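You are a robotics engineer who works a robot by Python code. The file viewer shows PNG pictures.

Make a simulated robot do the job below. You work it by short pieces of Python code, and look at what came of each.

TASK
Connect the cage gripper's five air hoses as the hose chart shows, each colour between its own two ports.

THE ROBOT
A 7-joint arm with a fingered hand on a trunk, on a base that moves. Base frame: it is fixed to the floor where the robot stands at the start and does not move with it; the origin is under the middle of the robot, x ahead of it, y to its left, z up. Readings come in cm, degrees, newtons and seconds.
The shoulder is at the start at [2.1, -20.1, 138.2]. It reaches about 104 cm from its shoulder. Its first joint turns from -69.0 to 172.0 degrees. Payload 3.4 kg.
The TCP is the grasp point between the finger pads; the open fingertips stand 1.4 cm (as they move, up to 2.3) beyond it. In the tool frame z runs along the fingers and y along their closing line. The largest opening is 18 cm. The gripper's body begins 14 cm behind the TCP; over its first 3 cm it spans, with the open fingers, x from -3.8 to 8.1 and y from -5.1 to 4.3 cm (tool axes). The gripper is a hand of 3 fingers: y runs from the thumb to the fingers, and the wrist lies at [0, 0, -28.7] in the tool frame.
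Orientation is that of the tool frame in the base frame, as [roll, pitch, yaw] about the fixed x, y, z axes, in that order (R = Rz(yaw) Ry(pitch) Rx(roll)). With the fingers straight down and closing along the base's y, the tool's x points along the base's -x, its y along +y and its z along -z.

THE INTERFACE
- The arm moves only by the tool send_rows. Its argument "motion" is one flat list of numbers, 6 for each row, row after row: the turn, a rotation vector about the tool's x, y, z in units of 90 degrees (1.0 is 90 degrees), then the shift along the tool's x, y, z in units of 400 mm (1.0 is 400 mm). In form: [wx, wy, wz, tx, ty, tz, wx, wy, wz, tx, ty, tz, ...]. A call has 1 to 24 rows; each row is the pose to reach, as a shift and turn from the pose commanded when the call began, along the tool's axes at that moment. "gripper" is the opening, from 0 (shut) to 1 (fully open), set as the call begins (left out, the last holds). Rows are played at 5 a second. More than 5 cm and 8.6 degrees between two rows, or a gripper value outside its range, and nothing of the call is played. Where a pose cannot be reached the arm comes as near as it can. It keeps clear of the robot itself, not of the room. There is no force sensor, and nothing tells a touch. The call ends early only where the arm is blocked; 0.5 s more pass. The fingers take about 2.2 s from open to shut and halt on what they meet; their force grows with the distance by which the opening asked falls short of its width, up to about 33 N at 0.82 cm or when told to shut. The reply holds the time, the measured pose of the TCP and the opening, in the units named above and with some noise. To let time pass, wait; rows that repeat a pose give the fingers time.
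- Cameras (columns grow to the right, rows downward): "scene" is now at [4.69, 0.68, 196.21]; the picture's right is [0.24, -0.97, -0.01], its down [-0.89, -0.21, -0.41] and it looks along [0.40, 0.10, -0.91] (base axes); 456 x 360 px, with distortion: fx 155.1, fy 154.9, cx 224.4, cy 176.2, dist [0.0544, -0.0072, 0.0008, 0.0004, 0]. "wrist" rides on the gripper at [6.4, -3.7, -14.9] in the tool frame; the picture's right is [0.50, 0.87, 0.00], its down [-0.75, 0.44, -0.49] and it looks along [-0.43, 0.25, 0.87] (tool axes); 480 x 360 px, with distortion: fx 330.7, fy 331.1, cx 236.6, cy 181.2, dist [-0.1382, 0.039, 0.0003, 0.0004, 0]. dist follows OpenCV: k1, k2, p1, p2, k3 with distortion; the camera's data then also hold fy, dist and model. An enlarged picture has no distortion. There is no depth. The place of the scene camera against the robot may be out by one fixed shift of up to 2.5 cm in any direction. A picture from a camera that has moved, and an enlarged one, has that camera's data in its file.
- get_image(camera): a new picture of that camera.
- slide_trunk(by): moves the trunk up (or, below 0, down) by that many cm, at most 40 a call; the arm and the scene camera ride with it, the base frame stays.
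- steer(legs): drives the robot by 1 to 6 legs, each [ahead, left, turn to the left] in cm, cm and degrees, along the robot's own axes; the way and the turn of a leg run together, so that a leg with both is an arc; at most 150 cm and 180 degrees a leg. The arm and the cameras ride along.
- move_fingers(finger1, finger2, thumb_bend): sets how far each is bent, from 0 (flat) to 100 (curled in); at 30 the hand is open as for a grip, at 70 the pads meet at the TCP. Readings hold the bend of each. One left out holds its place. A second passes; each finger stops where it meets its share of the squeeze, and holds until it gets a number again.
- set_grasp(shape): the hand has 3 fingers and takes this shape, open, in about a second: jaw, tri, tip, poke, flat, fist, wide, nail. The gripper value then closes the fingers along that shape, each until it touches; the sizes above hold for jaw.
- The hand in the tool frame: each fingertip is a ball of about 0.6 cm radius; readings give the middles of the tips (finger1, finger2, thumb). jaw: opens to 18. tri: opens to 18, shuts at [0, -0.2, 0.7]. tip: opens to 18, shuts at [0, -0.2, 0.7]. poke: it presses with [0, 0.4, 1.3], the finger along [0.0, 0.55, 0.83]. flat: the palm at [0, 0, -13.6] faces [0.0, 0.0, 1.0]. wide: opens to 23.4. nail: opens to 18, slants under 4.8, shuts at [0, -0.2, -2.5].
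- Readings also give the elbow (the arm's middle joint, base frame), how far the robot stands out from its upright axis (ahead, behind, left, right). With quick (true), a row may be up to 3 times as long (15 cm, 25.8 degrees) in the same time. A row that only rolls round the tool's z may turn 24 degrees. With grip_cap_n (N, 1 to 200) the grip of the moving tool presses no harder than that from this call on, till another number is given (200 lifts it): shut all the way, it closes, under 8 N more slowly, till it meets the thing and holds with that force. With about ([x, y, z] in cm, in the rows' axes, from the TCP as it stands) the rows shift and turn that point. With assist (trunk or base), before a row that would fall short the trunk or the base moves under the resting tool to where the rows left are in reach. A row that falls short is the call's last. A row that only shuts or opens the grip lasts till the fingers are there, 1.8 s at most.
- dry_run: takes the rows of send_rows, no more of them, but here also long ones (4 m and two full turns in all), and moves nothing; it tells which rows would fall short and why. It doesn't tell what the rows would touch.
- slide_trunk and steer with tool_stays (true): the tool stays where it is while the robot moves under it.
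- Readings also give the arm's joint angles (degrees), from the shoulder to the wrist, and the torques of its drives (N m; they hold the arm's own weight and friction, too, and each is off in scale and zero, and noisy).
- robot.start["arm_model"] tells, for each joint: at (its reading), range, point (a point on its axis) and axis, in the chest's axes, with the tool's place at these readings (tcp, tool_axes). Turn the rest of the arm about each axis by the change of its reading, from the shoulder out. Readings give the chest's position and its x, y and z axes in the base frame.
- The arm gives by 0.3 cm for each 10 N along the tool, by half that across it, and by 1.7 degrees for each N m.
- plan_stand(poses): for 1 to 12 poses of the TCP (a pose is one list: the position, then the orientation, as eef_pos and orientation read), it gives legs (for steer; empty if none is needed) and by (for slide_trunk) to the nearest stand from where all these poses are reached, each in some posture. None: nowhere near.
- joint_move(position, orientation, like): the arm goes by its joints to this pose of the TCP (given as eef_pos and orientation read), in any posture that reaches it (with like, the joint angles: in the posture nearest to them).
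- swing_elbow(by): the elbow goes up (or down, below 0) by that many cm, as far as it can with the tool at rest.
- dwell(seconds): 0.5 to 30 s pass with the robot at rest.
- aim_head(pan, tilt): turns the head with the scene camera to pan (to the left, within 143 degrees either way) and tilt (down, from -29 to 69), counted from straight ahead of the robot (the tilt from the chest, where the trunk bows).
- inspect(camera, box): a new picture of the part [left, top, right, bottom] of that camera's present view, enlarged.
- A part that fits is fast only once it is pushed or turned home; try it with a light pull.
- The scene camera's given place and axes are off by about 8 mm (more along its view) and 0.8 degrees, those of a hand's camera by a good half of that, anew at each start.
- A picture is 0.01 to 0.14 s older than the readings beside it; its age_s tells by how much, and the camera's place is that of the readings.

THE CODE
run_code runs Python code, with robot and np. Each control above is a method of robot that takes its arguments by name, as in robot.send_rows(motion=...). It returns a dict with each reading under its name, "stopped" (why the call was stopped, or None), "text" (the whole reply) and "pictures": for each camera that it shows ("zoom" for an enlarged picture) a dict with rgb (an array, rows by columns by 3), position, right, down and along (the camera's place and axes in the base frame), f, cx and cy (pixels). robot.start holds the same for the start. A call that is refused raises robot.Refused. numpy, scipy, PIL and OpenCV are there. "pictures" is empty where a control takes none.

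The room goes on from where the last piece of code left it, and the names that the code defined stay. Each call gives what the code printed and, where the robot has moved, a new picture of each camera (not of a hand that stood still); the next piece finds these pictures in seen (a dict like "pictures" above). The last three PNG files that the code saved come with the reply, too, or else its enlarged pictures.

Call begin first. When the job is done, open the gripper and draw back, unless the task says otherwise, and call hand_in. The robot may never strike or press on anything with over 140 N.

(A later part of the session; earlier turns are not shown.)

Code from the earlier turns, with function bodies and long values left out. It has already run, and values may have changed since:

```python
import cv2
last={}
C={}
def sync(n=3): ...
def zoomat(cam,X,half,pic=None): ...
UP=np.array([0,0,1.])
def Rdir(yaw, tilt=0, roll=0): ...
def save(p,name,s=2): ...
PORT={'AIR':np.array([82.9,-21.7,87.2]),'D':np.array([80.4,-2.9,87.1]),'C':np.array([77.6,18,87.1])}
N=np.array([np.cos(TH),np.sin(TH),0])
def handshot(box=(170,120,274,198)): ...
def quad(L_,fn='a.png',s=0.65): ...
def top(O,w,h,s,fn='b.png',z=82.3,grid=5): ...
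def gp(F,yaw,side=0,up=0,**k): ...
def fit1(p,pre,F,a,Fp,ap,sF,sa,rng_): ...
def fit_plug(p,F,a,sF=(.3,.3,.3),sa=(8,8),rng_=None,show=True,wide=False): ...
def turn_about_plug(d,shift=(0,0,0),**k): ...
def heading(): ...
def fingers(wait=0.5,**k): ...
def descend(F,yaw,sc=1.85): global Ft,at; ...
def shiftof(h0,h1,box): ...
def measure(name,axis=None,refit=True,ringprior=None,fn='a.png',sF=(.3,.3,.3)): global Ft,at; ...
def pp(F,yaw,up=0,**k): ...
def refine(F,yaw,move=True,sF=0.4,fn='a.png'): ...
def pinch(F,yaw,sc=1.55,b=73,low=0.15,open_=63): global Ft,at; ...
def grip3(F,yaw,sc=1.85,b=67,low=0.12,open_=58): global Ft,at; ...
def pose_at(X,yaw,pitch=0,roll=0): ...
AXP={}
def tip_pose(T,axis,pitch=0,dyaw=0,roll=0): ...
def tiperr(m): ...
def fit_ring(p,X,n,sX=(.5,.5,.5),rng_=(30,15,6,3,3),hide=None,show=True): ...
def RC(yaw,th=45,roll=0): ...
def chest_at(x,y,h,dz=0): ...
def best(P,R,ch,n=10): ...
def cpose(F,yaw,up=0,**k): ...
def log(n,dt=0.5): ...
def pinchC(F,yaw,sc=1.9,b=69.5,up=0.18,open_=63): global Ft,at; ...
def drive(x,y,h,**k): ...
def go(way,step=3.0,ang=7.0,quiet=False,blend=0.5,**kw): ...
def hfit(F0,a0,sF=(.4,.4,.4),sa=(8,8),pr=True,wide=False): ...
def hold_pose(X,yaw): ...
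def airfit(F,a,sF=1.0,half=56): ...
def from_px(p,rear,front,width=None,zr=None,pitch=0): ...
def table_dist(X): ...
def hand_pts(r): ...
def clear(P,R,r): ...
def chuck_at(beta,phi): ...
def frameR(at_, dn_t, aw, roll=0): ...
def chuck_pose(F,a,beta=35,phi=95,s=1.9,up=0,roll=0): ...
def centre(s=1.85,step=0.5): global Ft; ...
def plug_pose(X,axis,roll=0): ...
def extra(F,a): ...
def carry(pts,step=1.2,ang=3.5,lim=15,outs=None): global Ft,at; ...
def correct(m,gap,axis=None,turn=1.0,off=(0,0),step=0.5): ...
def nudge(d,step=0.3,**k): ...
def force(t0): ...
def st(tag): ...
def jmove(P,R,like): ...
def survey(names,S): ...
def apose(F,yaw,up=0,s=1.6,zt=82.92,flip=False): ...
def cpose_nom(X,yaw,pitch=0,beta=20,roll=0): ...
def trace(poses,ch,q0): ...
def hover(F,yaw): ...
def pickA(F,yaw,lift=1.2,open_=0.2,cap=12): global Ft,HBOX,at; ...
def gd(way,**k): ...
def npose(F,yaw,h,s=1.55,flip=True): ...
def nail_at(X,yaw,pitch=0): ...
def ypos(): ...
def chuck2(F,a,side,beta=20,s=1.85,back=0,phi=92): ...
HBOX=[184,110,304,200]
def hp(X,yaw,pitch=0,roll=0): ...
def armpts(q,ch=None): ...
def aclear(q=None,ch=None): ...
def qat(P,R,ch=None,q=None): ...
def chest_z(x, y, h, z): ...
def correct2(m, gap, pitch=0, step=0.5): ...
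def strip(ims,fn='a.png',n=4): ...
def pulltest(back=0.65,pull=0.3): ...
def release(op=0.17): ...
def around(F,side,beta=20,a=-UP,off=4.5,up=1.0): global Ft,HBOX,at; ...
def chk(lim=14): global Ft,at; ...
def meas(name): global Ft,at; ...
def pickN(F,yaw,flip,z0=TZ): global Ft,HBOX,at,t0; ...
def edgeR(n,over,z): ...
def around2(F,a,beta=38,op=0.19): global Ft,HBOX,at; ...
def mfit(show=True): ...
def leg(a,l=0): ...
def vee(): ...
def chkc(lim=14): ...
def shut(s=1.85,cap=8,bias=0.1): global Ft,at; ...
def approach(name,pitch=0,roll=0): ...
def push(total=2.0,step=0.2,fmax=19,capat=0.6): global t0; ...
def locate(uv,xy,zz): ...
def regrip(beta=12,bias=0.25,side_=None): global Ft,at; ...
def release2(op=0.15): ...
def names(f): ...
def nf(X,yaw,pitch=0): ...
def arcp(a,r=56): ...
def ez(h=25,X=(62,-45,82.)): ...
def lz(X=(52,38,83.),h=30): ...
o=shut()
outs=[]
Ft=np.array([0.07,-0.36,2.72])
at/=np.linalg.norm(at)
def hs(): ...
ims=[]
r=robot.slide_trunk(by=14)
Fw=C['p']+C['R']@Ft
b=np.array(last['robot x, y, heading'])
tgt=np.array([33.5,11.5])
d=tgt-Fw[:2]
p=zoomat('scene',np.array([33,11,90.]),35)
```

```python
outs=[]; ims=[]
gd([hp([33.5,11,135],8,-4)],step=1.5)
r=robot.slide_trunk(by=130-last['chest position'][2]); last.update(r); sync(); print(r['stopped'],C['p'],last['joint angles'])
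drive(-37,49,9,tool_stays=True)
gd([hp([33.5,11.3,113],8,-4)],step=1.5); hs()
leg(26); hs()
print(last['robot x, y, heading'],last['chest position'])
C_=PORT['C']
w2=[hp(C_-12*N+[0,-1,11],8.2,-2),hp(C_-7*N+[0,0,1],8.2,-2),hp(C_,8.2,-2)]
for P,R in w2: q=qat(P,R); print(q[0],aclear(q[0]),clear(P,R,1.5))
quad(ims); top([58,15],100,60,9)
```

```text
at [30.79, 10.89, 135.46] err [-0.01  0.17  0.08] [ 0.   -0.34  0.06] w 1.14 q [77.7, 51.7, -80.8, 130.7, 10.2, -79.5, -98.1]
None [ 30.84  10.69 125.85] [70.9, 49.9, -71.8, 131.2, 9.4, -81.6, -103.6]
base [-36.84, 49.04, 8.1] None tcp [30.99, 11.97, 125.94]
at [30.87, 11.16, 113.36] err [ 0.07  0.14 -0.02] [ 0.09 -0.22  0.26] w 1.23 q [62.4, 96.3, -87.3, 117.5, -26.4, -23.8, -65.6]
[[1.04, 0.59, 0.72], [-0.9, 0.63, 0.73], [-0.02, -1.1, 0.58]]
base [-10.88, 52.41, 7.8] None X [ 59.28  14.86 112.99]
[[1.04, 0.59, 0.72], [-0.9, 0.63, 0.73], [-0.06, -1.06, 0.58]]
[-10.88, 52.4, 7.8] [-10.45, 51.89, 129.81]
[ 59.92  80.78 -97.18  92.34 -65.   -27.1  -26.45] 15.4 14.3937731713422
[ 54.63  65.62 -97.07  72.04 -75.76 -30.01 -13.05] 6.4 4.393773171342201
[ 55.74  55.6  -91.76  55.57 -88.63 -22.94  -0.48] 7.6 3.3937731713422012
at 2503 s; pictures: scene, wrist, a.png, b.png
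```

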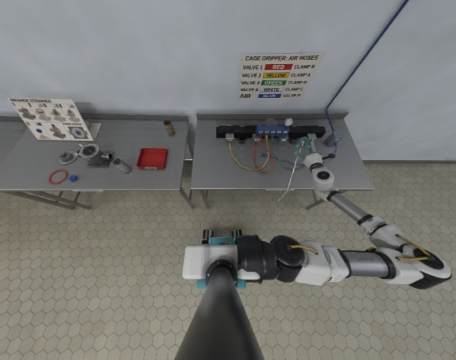

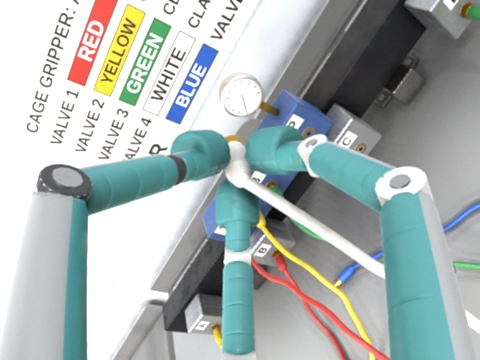

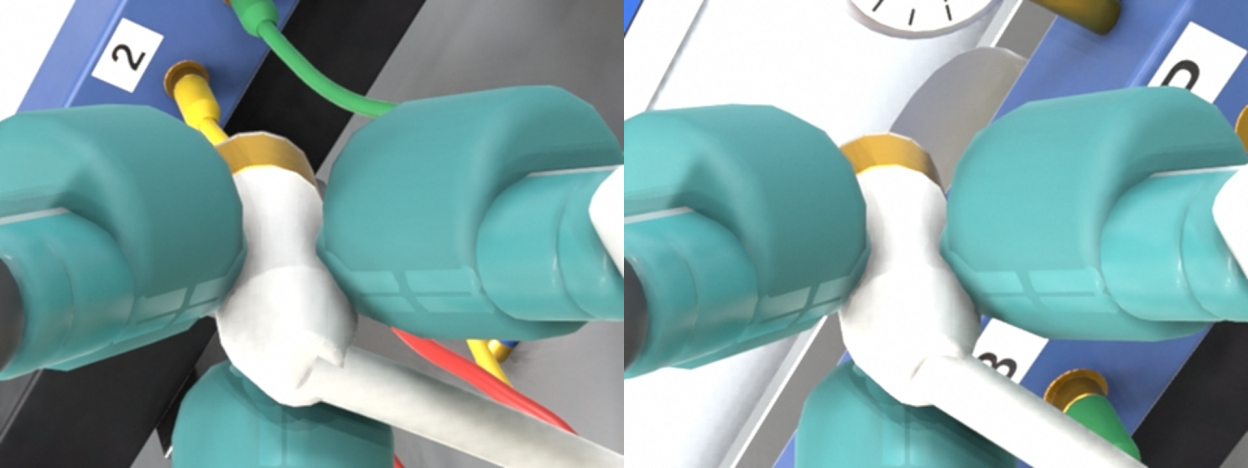

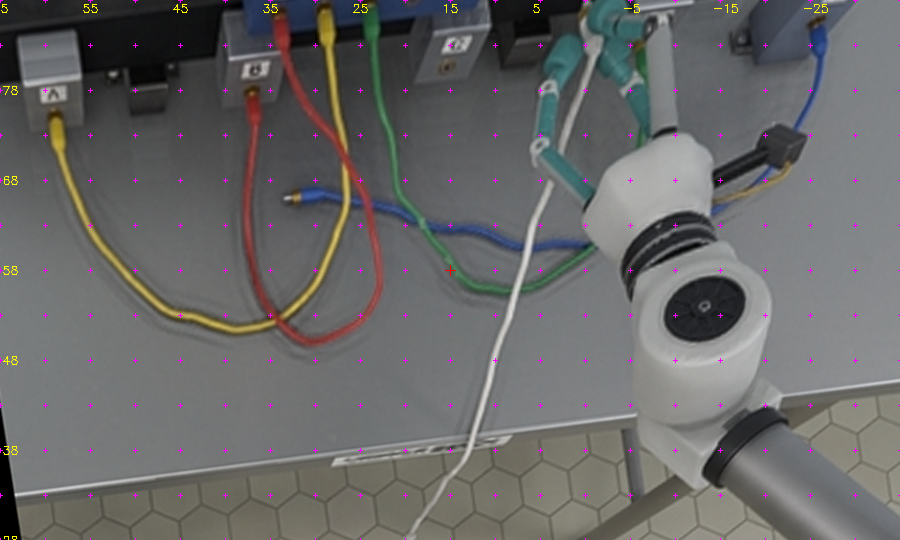

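```python
outs=[]
gd([w2[0]],step=1.2,ang=3)
gd([hp(C_-9*N+[0,-1,3],8.2,-2)],step=0.8,ang=3); chkc()
quad(outs[-1:],s=1); top([62,15],60,45,14)
```

```text
at [61.33, 14.15, 99.0] err [-0.08 -0.12  0.01] [-0.26 -0.07  0.27] w 1.35 q [55.4, 81.2, -92.1, 93.8, -63.6, -27.1, -29.4]
at [64.39, 14.83, 90.98] err [ 0.01  0.13 -0.01] [-0.03 -0.24 -0.23] w 1.39 q [53.7, 70.9, -95.5, 79.5, -72.5, -30.5, -18.2]
  score 77 Ft [ 0.12 -0.21  2.8 ] at [ 0.02 -0.1   0.99] head [ 6.12 -7.41] | s [2.27 2.24 2.15] left [-0.83  0.88  0.09] up [-0.38 -0.5   1.08] tips [ 0.89  0.41  0.57 -0.82  0.52  0.65 -0.01 -1.06  0.55]
   refit 80 [ 0.12 -0.21  2.8 ] [ 0.02 -0.11  0.99]
   V: fingers 0.44 thumb -1.08  spread 1.52 width 1.71 beta 6
at 2510 s; pictures: scene, wrist, a.png, b.png
```

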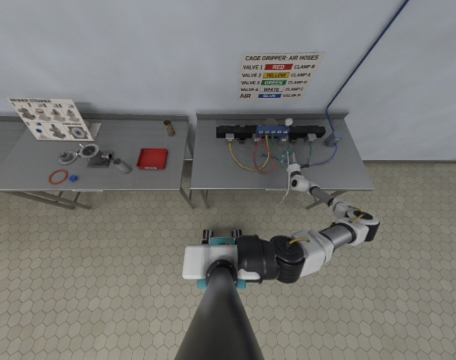

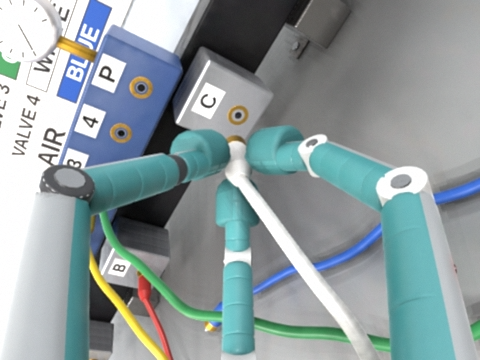

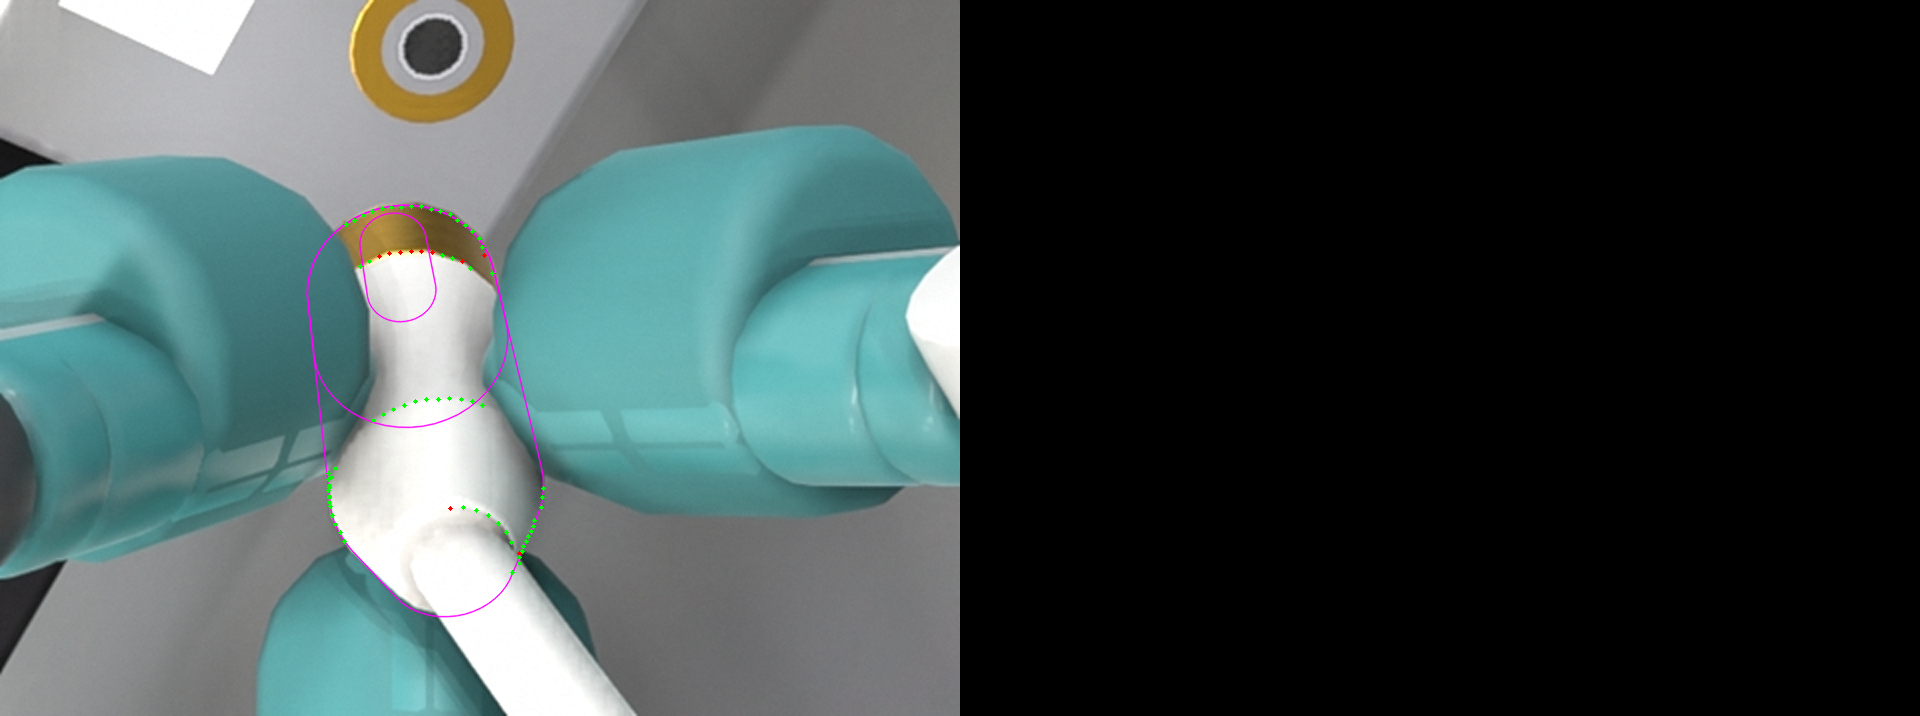

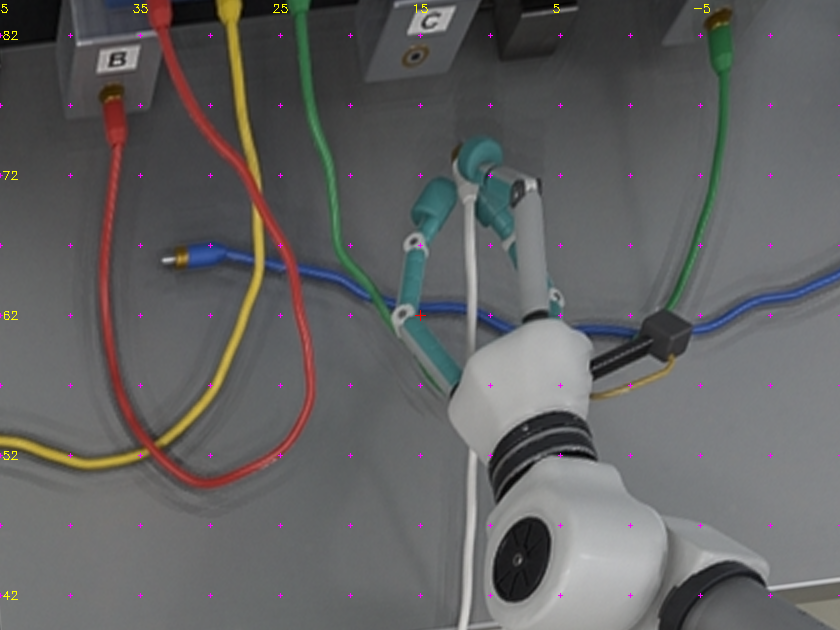

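```python
outs=[]
m=approach('C',-2,0)
```

```text
arm clear 6.1
  score 79 Ft [ 0.12 -0.27  2.72] at [ 0.01 -0.14  0.99] head [ 8.78 -1.92] | s [2.1  2.13 1.99] left [-0.97  0.95  0.09] up [-0.56 -0.57  1.09] tips [ 1.07  0.59  0.71 -0.85  0.61  0.71  0.   -1.06  0.59]
   refit 82 [ 0.12 -0.26  2.71] [ 0.01 -0.14  0.99]
   V: fingers 0.57 thumb -1.09  spread 1.66 width 1.92 beta 8
fit: n 79 inl 68 score 78 sd [0.02 0.01 0.05] [0.23 0.2 ]
  plug moved in hand [-0.   -0.    0.01] [-0.01 -0.05 -0.01] tips [[1.07, 0.59, 0.71], [-0.85, 0.61, 0.71], [0.0, -1.06, 0.59]]
ring: n 144 inl 141 med 0.27 sd [0.01 0.01 0.04]
  port - collar (ahead,left,up): ring [ 7.16 -0.18 -1.36]  by map [ 7.03 -0.07 -1.1 ]  plug dir (left,up) deg [ 0.62 -2.02]  port seen at [76.14 17.19 87.44]
   refit 87
fit: n 79 inl 68 score 79 sd [0.02 0.01 0.05] [0.23 0.2 ]
  plug moved in hand [-0.  0.  0.] [-0.08  0.09  0.01] tips [[1.07, 0.59, 0.71], [-0.85, 0.61, 0.71], [0.0, -1.06, 0.59]]
ring: n 144 inl 138 med 0.27 sd [0.01 0.01 0.04]
  port - collar (ahead,left,up): ring [ 7.18 -0.17 -1.37]  by map [ 7.03 -0.06 -1.1 ]  plug dir (left,up) deg [ 0.64 -2.06]  port seen at [76.16 17.18 87.44]
fit: n 82 inl 70 score 82 sd [0.02 0.01 0.05] [0.23 0.19]
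  plug moved in hand [-0.   -0.    0.01] [ 0.07 -0.1  -0.02] tips [[1.07, 0.59, 0.71], [-0.85, 0.61, 0.71], [0.0, -1.06, 0.59]]
ring: n 144 inl 138 med 0.27 sd [0.01 0.   0.03]
  port - collar (ahead,left,up): ring [ 4.88 -0.01  0.01]  by map [4.84 0.13 0.23]  plug dir (left,up) deg [-0.31 -2.07]  port seen at [76.06 17.15 87.48]
   refit 84
fit: n 80 inl 69 score 85 sd [0.02 0.01 0.05] [0.23 0.19]
  plug moved in hand [-0.    0.    0.01] [ 0.02 -0.   -0.  ] tips [[1.07, 0.59, 0.71], [-0.85, 0.61, 0.71], [0.0, -1.06, 0.59]]
ring: n 144 inl 140 med 0.28 sd [0.01 0.   0.03]
  port - collar (ahead,left,up): ring [ 4.88 -0.01  0.01]  by map [4.83 0.13 0.23]  plug dir (left,up) deg [-0.29 -2.1 ]  port seen at [76.06 17.15 87.48]
fit: n 78 inl 65 score 78 sd [0.02 0.01 0.05] [0.23 0.2 ]
  plug moved in hand [-0.    0.01  0.01] [-0.05  0.14  0.02] tips [[1.07, 0.59, 0.71], [-0.85, 0.61, 0.71], [0.0, -1.06, 0.59]]
ring: n 144 inl 141 med 0.27 sd [0.01 0.   0.03]
  port - collar (ahead,left,up): ring [ 3.77  0.08 -0.02]  by map [3.52 0.22 0.22]  plug dir (left,up) deg [ 0.3  -1.71]  port seen at [76.27 17.17 87.47]
   refit 87
fit: n 77 inl 65 score 76 sd [0.02 0.01 0.05] [0.23 0.19]
  plug moved in hand [-0.01  0.02 -0.  ] [-0.2   0.52  0.08] tips [[1.07, 0.59, 0.71], [-0.85, 0.61, 0.71], [0.0, -1.06, 0.59]]
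ring: n 144 inl 144 med 0.27 sd [0.01 0.   0.03]
  port - collar (ahead,left,up): ring [ 3.74  0.07 -0.  ]  by map [3.52 0.22 0.21]  plug dir (left,up) deg [ 0.3  -1.77]  port seen at [76.24 17.16 87.49]
[2.82 0.07 0.03] 5.8 [54.3, 59.9, -95.7, 61.7, -87.4, -31.7, -1.2]
at 2531 s; pictures: scene, wrist, a.png
```

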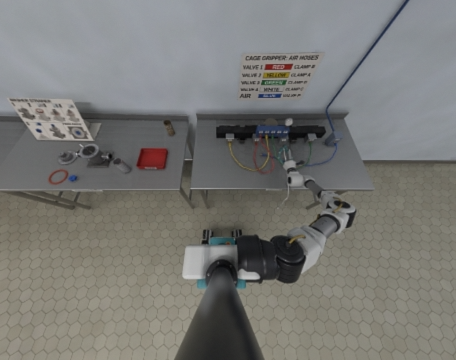

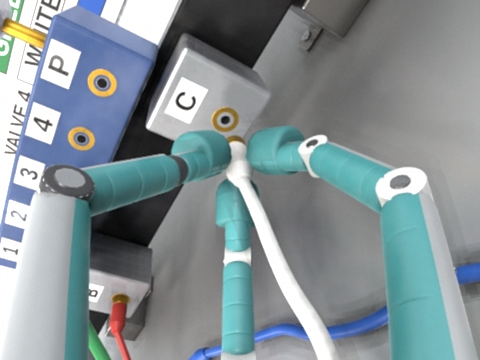

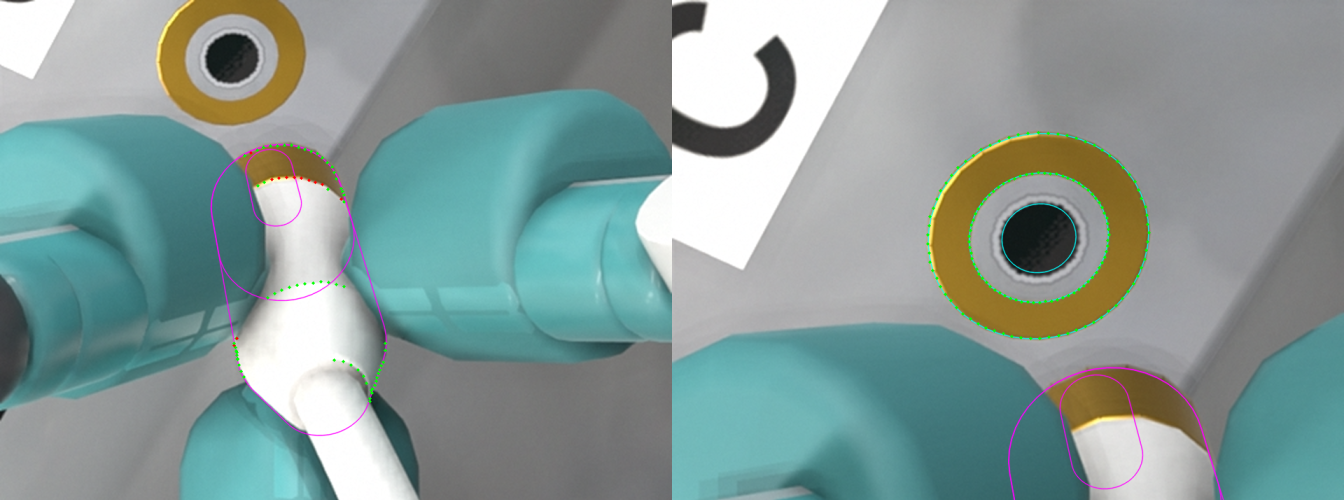

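```python
correct2(m,1.4,-2)
s,ims=push(2.0); strip(ims)
```

```text
0.20 [ 0.  -0.5 -0.1] lag [-0.06 -0.02 -0.1 ] [ 1.1  0.6  0.7 -0.8  0.6  0.7  0.  -1.1  0.6]
0.40 [ 2.4 -0.4 -0.8] lag [-0.05 -0.02 -0.16] [ 1.1  0.6  0.7 -0.8  0.6  0.7  0.  -1.1  0.6]
0.60 [ 5.6 -0.3 -1.4] lag [-0.07 -0.03 -0.12] [ 1.1  0.6  0.7 -0.8  0.6  0.7  0.  -1.1  0.6]
0.80 [ 8.3 -0.3 -2.1] lag [-0.13 -0.07 -0.06] [ 1.1  0.6  0.7 -0.8  0.6  0.7  0.  -1.1  0.6]
1.00 [ 9.8  0.1 -1.8] lag [-0.16  0.   -0.12] [ 1.1  0.6  0.7 -0.8  0.6  0.7  0.  -1.1  0.6]
1.20 [11.4 -0.5 -2.1] lag [-0.4   0.02 -0.02] [ 1.1  0.6  0.7 -0.8  0.6  0.7 -0.  -0.9  0.6]
1.40 [14.6 -0.5 -2.6] lag [-0.53 -0.   -0.03] [ 1.1  0.6  0.7 -0.8  0.6  0.7 -0.  -0.9  0.6]
1.60 [10.5 -0.3 -1.8] lag [-0.45 -0.02 -0.08] [ 1.   0.6  0.6 -0.9  0.5  0.6  0.  -1.   0.6]
1.80 [13.4  0.5 -3.4] lag [-0.34 -0.03 -0.19] [ 1.   0.6  0.6 -0.9  0.5  0.6  0.  -1.   0.6]
2.00 [17.1 -0.5 -3.8] lag [-0.51 -0.06 -0.16] [ 1.   0.6  0.6 -0.9  0.5  0.6  0.  -1.   0.6]
at 2553 s; pictures: scene, wrist, a.png
```

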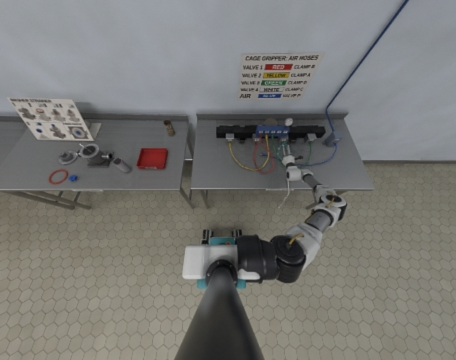

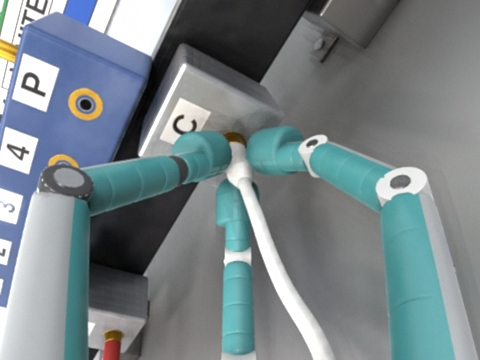

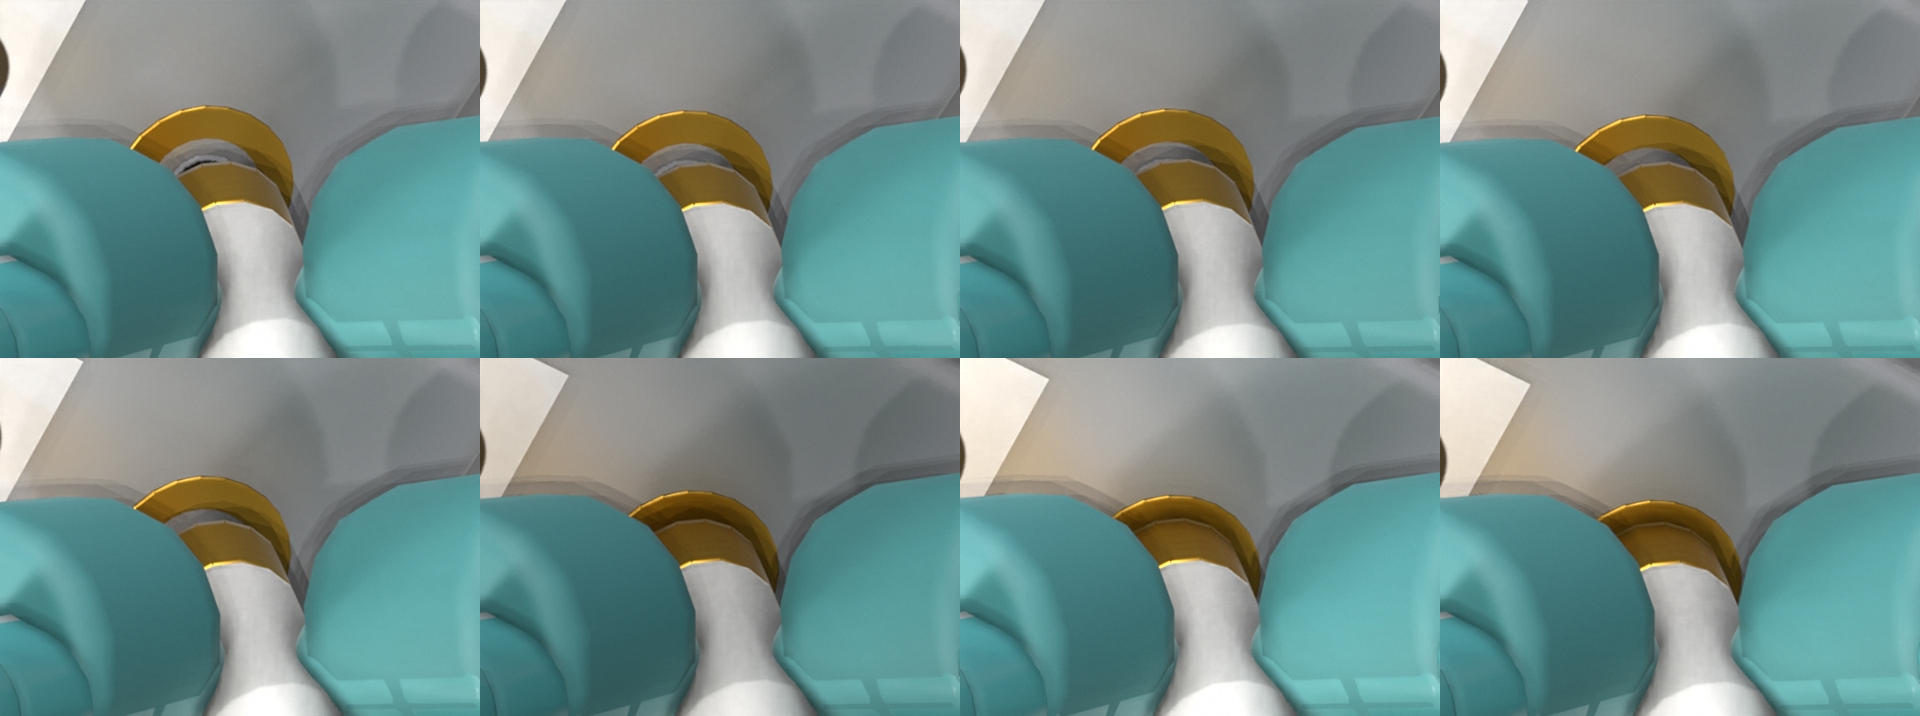

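```python
x=pulltest(0.6,0.35); strip(x)
```

```text
neutral [ 5.92  0.74 -1.03] lag [-0.04  0.01 -0.08] [[1.05, 0.64, 0.65], [-0.87, 0.53, 0.58], [0.04, -0.98, 0.59]]
pull [ 1.39  0.83 -1.65] lag [ 0.15 -0.04 -0.06] [[1.05, 0.43, 0.65], [-0.87, 0.53, 0.58], [0.04, -0.98, 0.59]]
neutral [ 7.39  0.76 -2.57] lag [-0.03  0.05 -0.13] [[1.05, 0.43, 0.65], [-0.87, 0.53, 0.58], [0.04, -0.98, 0.59]]
at 2558 s; pictures: scene, wrist, a.png
```

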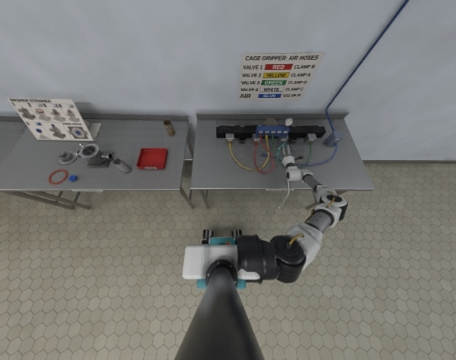

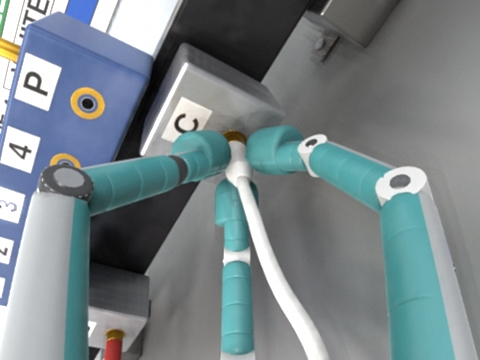

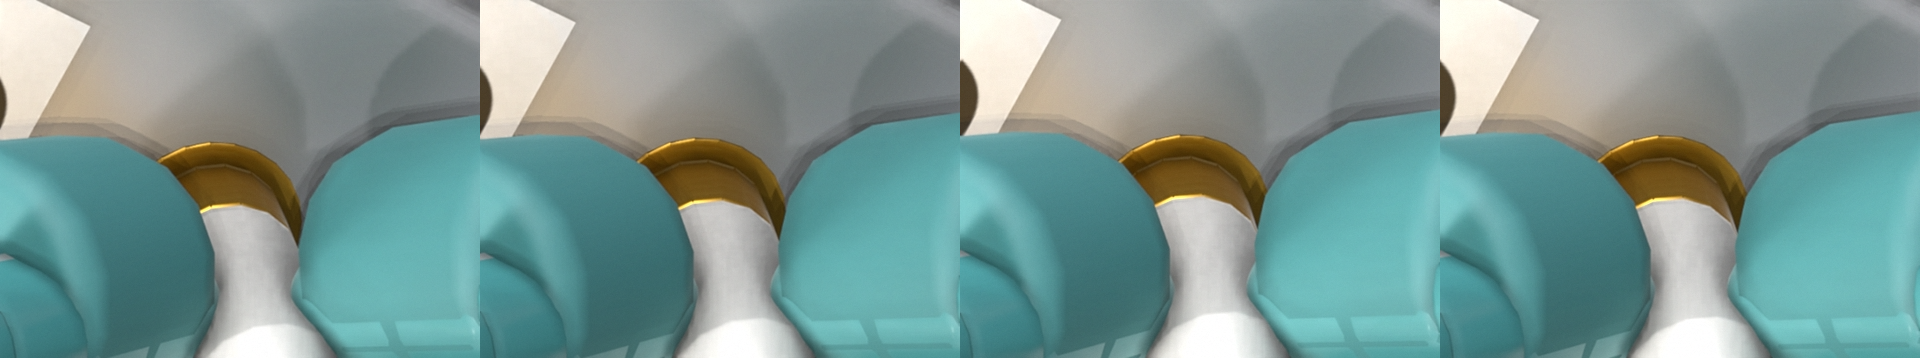

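```python
x=pulltest(0.1,0.38); strip(x)
```

```text
neutral [ 5.96  0.77 -2.41] lag [ 0.06  0.05 -0.14] [[1.04, 0.66, 0.63], [-0.91, 0.57, 0.77], [0.04, -0.98, 0.59]]
pull [-3.6   1.36 -0.12] lag [ 0.4  0.1 -0.1] [[1.02, 0.51, 0.53], [-0.91, 0.57, 0.77], [0.04, -0.98, 0.59]]
neutral [ 3.51  1.25 -1.15] lag [-0.01  0.14  0.02] [[1.02, 0.59, 0.64], [-0.91, 0.57, 0.77], [0.04, -0.98, 0.59]]
at 2562 s; pictures: scene, wrist, a.png
```

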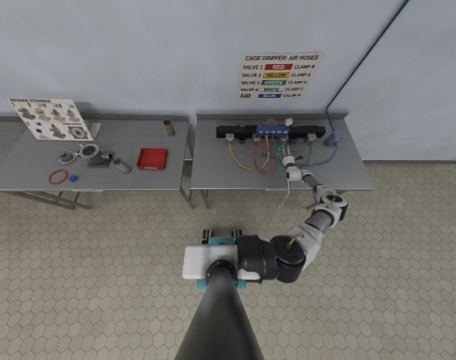

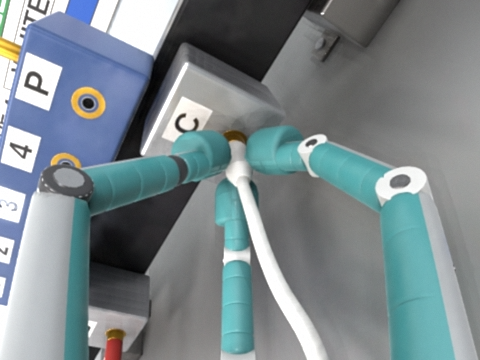

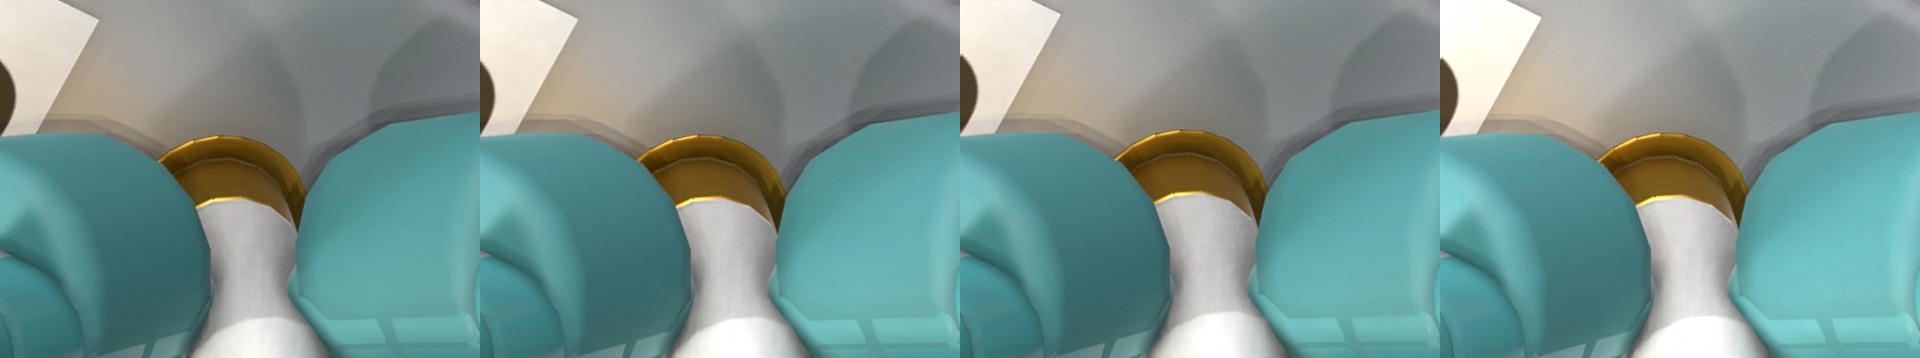

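```python
x=release()
gd([(C['p']+np.array([-6,0,10.]),C['R'])],step=2)
drive(-33,44,8)
w=[cpose_nom([35,26,106],330,-40,10),(np.array([27,26,100.]),Rdir(380,0))]
gd(w,step=2.5,ang=6)
drive(-37,25,8,tool_stays=True)
p=zoomat('scene',np.array([33,11,60.]),25); save(p,'a.png',2); top([58,15],100,60,9)
```

```text
at [62.29, 15.93, 108.69] err [-0.01 -0.07  0.04] [-0.02  0.05 -0.02] w 3.16 q [65.3, 85.4, -93.3, 102.3, -50.6, -24.1, -42.5]
base [-32.97, 44.17, 7.9] None tcp [40.29, 7.8, 108.76]
at [27.02, 26.01, 99.69] err [ 0.02  0.01 -0.31] [-0.22  0.03 -0.3 ] w 3.16 q [75.2, 51.3, -71.1, 107.3, 82.3, -99.3, -48.0]
base [-37.44, 24.84, 8.0] None tcp [27.08, 25.86, 99.83]
at 2585 s; pictures: scene, wrist, a.png, b.png
```

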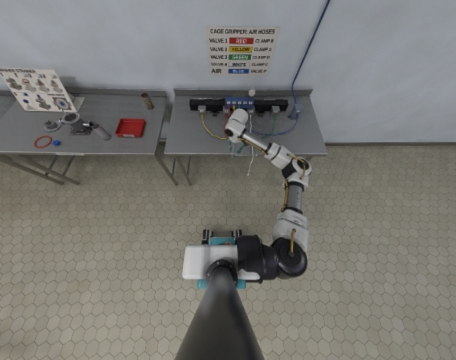

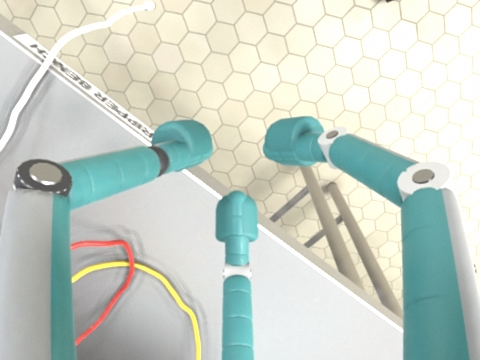

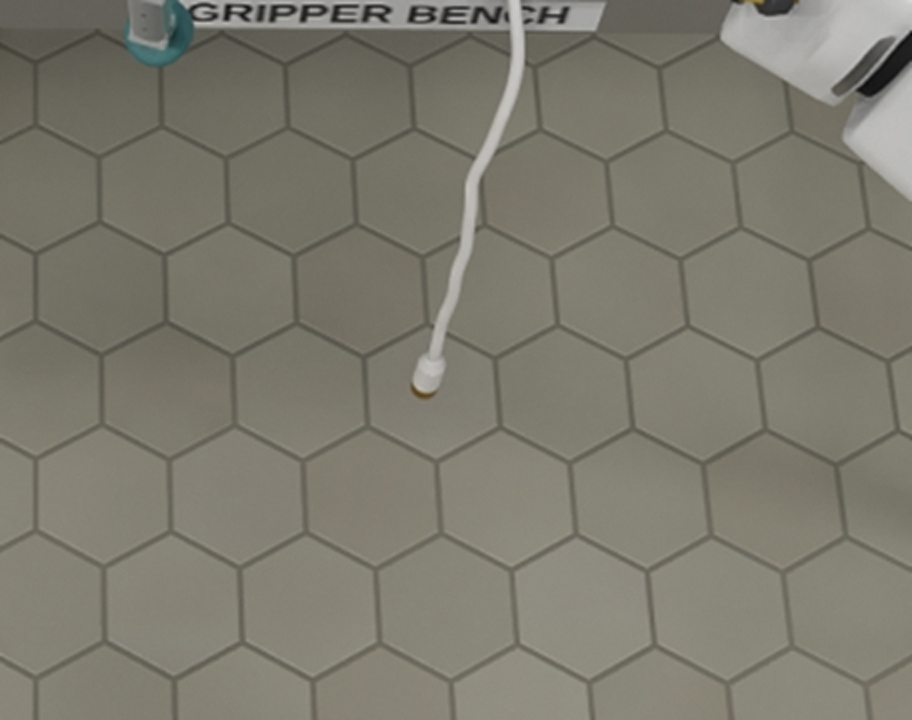

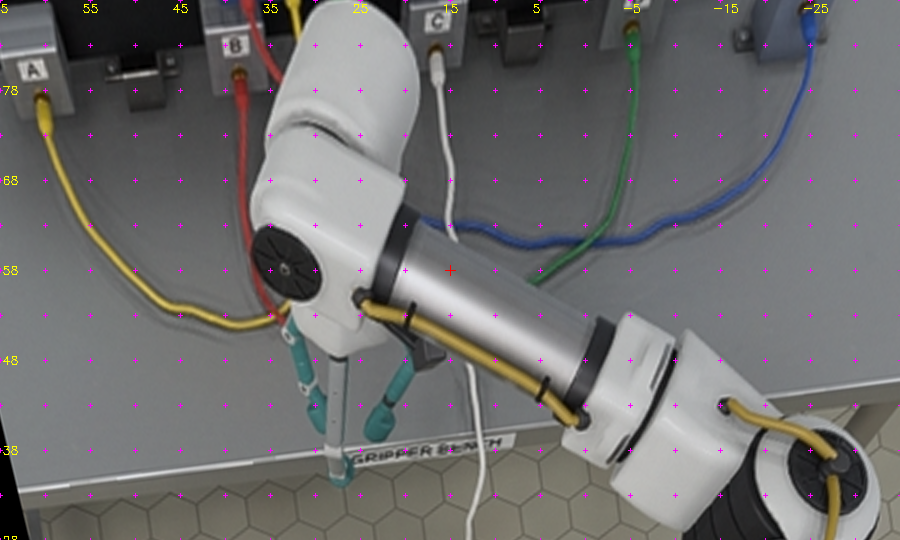

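```python
F=np.array([32.8,11.3,56.8]); side=N.copy()
P,R=chuck2(F,-UP,side,20)
r=robot.send_rows(motion=[0]*6,gripper=0.22); last.update(r)
gd([(np.array([19,21,98.]),Rdir(330,0)),(P-8*side+22*UP,R),(P-6*side+9*UP,R)],step=2.5,ang=6)
AXP.clear(); F1,a,o,v=airfit(F,-UP,1.0); quad([o],s=1)
```

```text
at [26.8, 10.53, 68.32] err [ 0.19  0.12 -0.03] [ 0.02 -0.21  0.02] w 4.05 q [42.8, 41.6, -77.6, 90.7, 35.0, -59.1, 57.2]
fit: n 168 inl 157 score 200 sd [0.06 0.02 0.08] [0.18 0.41]
F [32.06 11.36 57.23] head [-12.7  -86.97]
at 2593 s; pictures: scene, wrist, a.png
```

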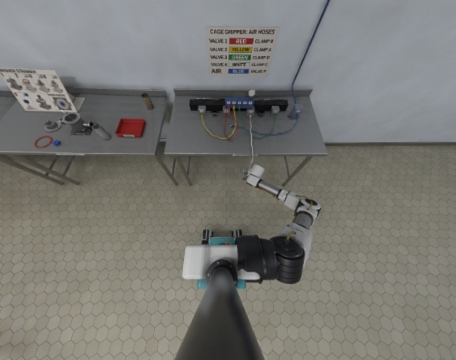

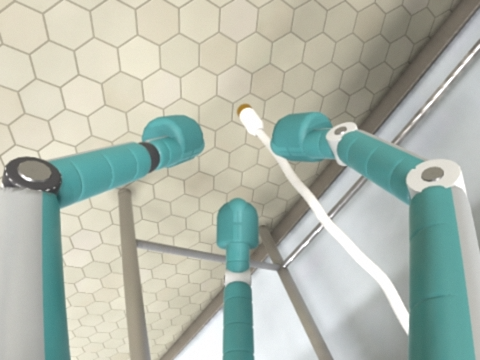

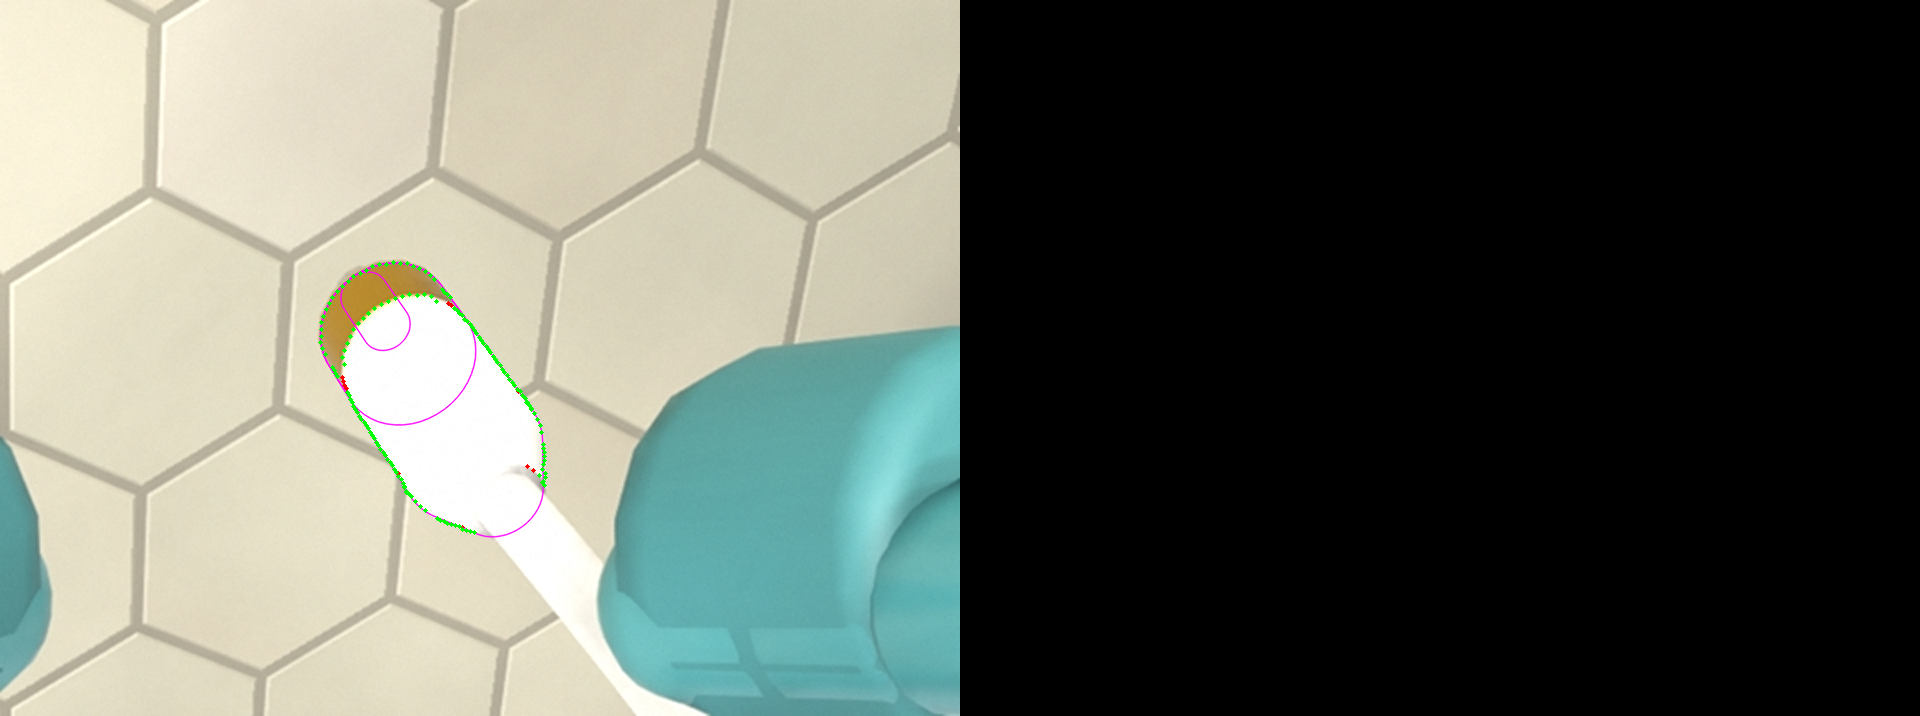

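```python
F=F1
outs=around(F,side,beta=19); quad(outs[-4:])
```

```text
clear 8.7 10.6
fit: n 159 inl 145 score 167 sd [0.05 0.02 0.05] [0.2  0.46]
F [32.08 11.29 57.03] head [-16.49 -86.  ]
  score 176 Ft [-0.27  0.78  3.32] at [-0.03 -0.28  0.96] head [-26.08 -86.51] | s [2.76 2.59 1.58] left [ 2.38 -1.98 -0.53] up [-0.66  0.12 -3.92] tips [ 2.26  1.3   0.66 -2.17  1.29  0.72 -0.06 -2.58  0.71]
[-0.22  1.29  0.79]
  score 186 Ft [-0.04 -0.44  2.56] at [-0.02 -0.29  0.96] head [-25.55 -87.51] | s [2.36 2.23 1.15] left [ 2.42 -1.94 -0.49] up [ 0.69  1.48 -2.54] tips [ 2.26  1.3   0.66 -2.17  1.29  0.72 -0.06 -2.58  0.71]
at 2599 s; pictures: scene, wrist, a.png
```

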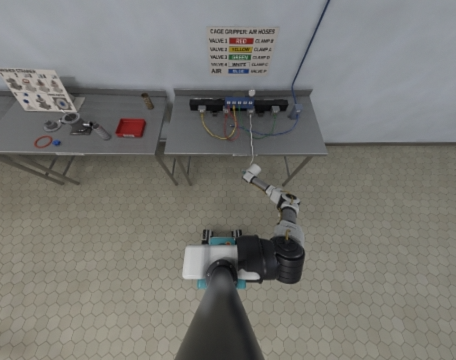

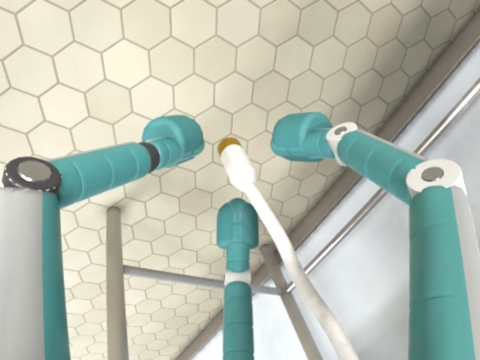

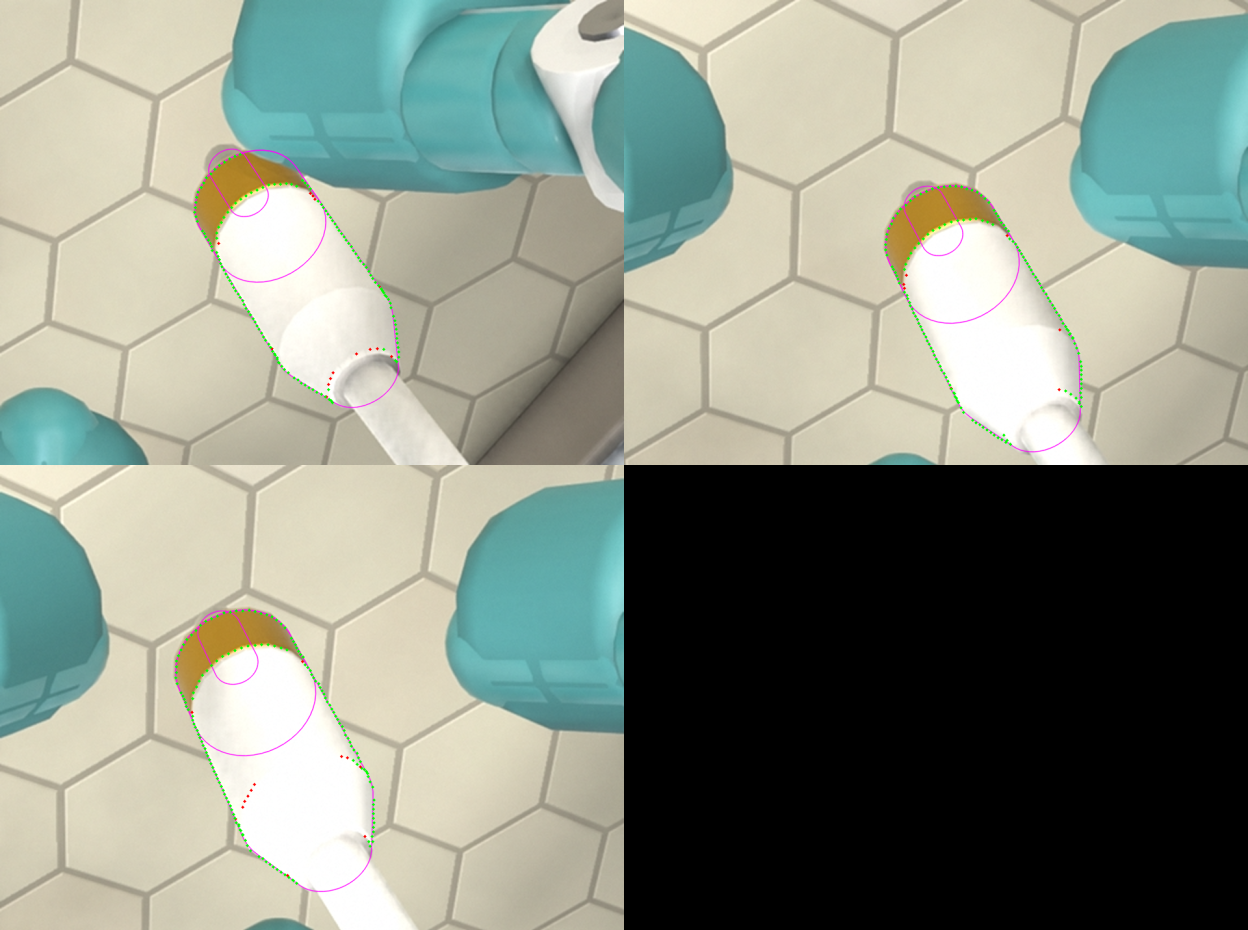

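```python
o=shut(s=1.65); quad([o],s=1); print(C['p']+C['R']@Ft,C['R']@at,last['joint angles'])
```

```text
t 2603.8 [68.0, 68.0, 67.0] [[1.03, 0.58, 0.76], [-0.88, 0.49, 0.69], [-0.04, -1.13, 0.69]]
   t 2605.3 [68.0, 68.0, 67.0] [[1.07, 0.5, 0.71], [-0.88, 0.49, 0.69], [-0.04, -1.13, 0.69]]
   t 2606.3 [68.0, 68.0, 67.0] [[0.98, 0.69, 0.66], [-0.93, 0.64, 0.65], [-0.04, -1.13, 0.69]]
score 87 [ 0.06 -0.47  2.43] [-0.01 -0.29  0.96]
   V: fingers 0.57 thumb -1.14  spread 1.71 width 1.91 beta 17
[32.39 11.19 56.9 ] [ 0.04 -0.01 -1.  ] [44.1, 27.4, -79.4, 61.2, 41.2, -46.7, 46.0]
at 2606 s; pictures: scene, wrist, a.png
```

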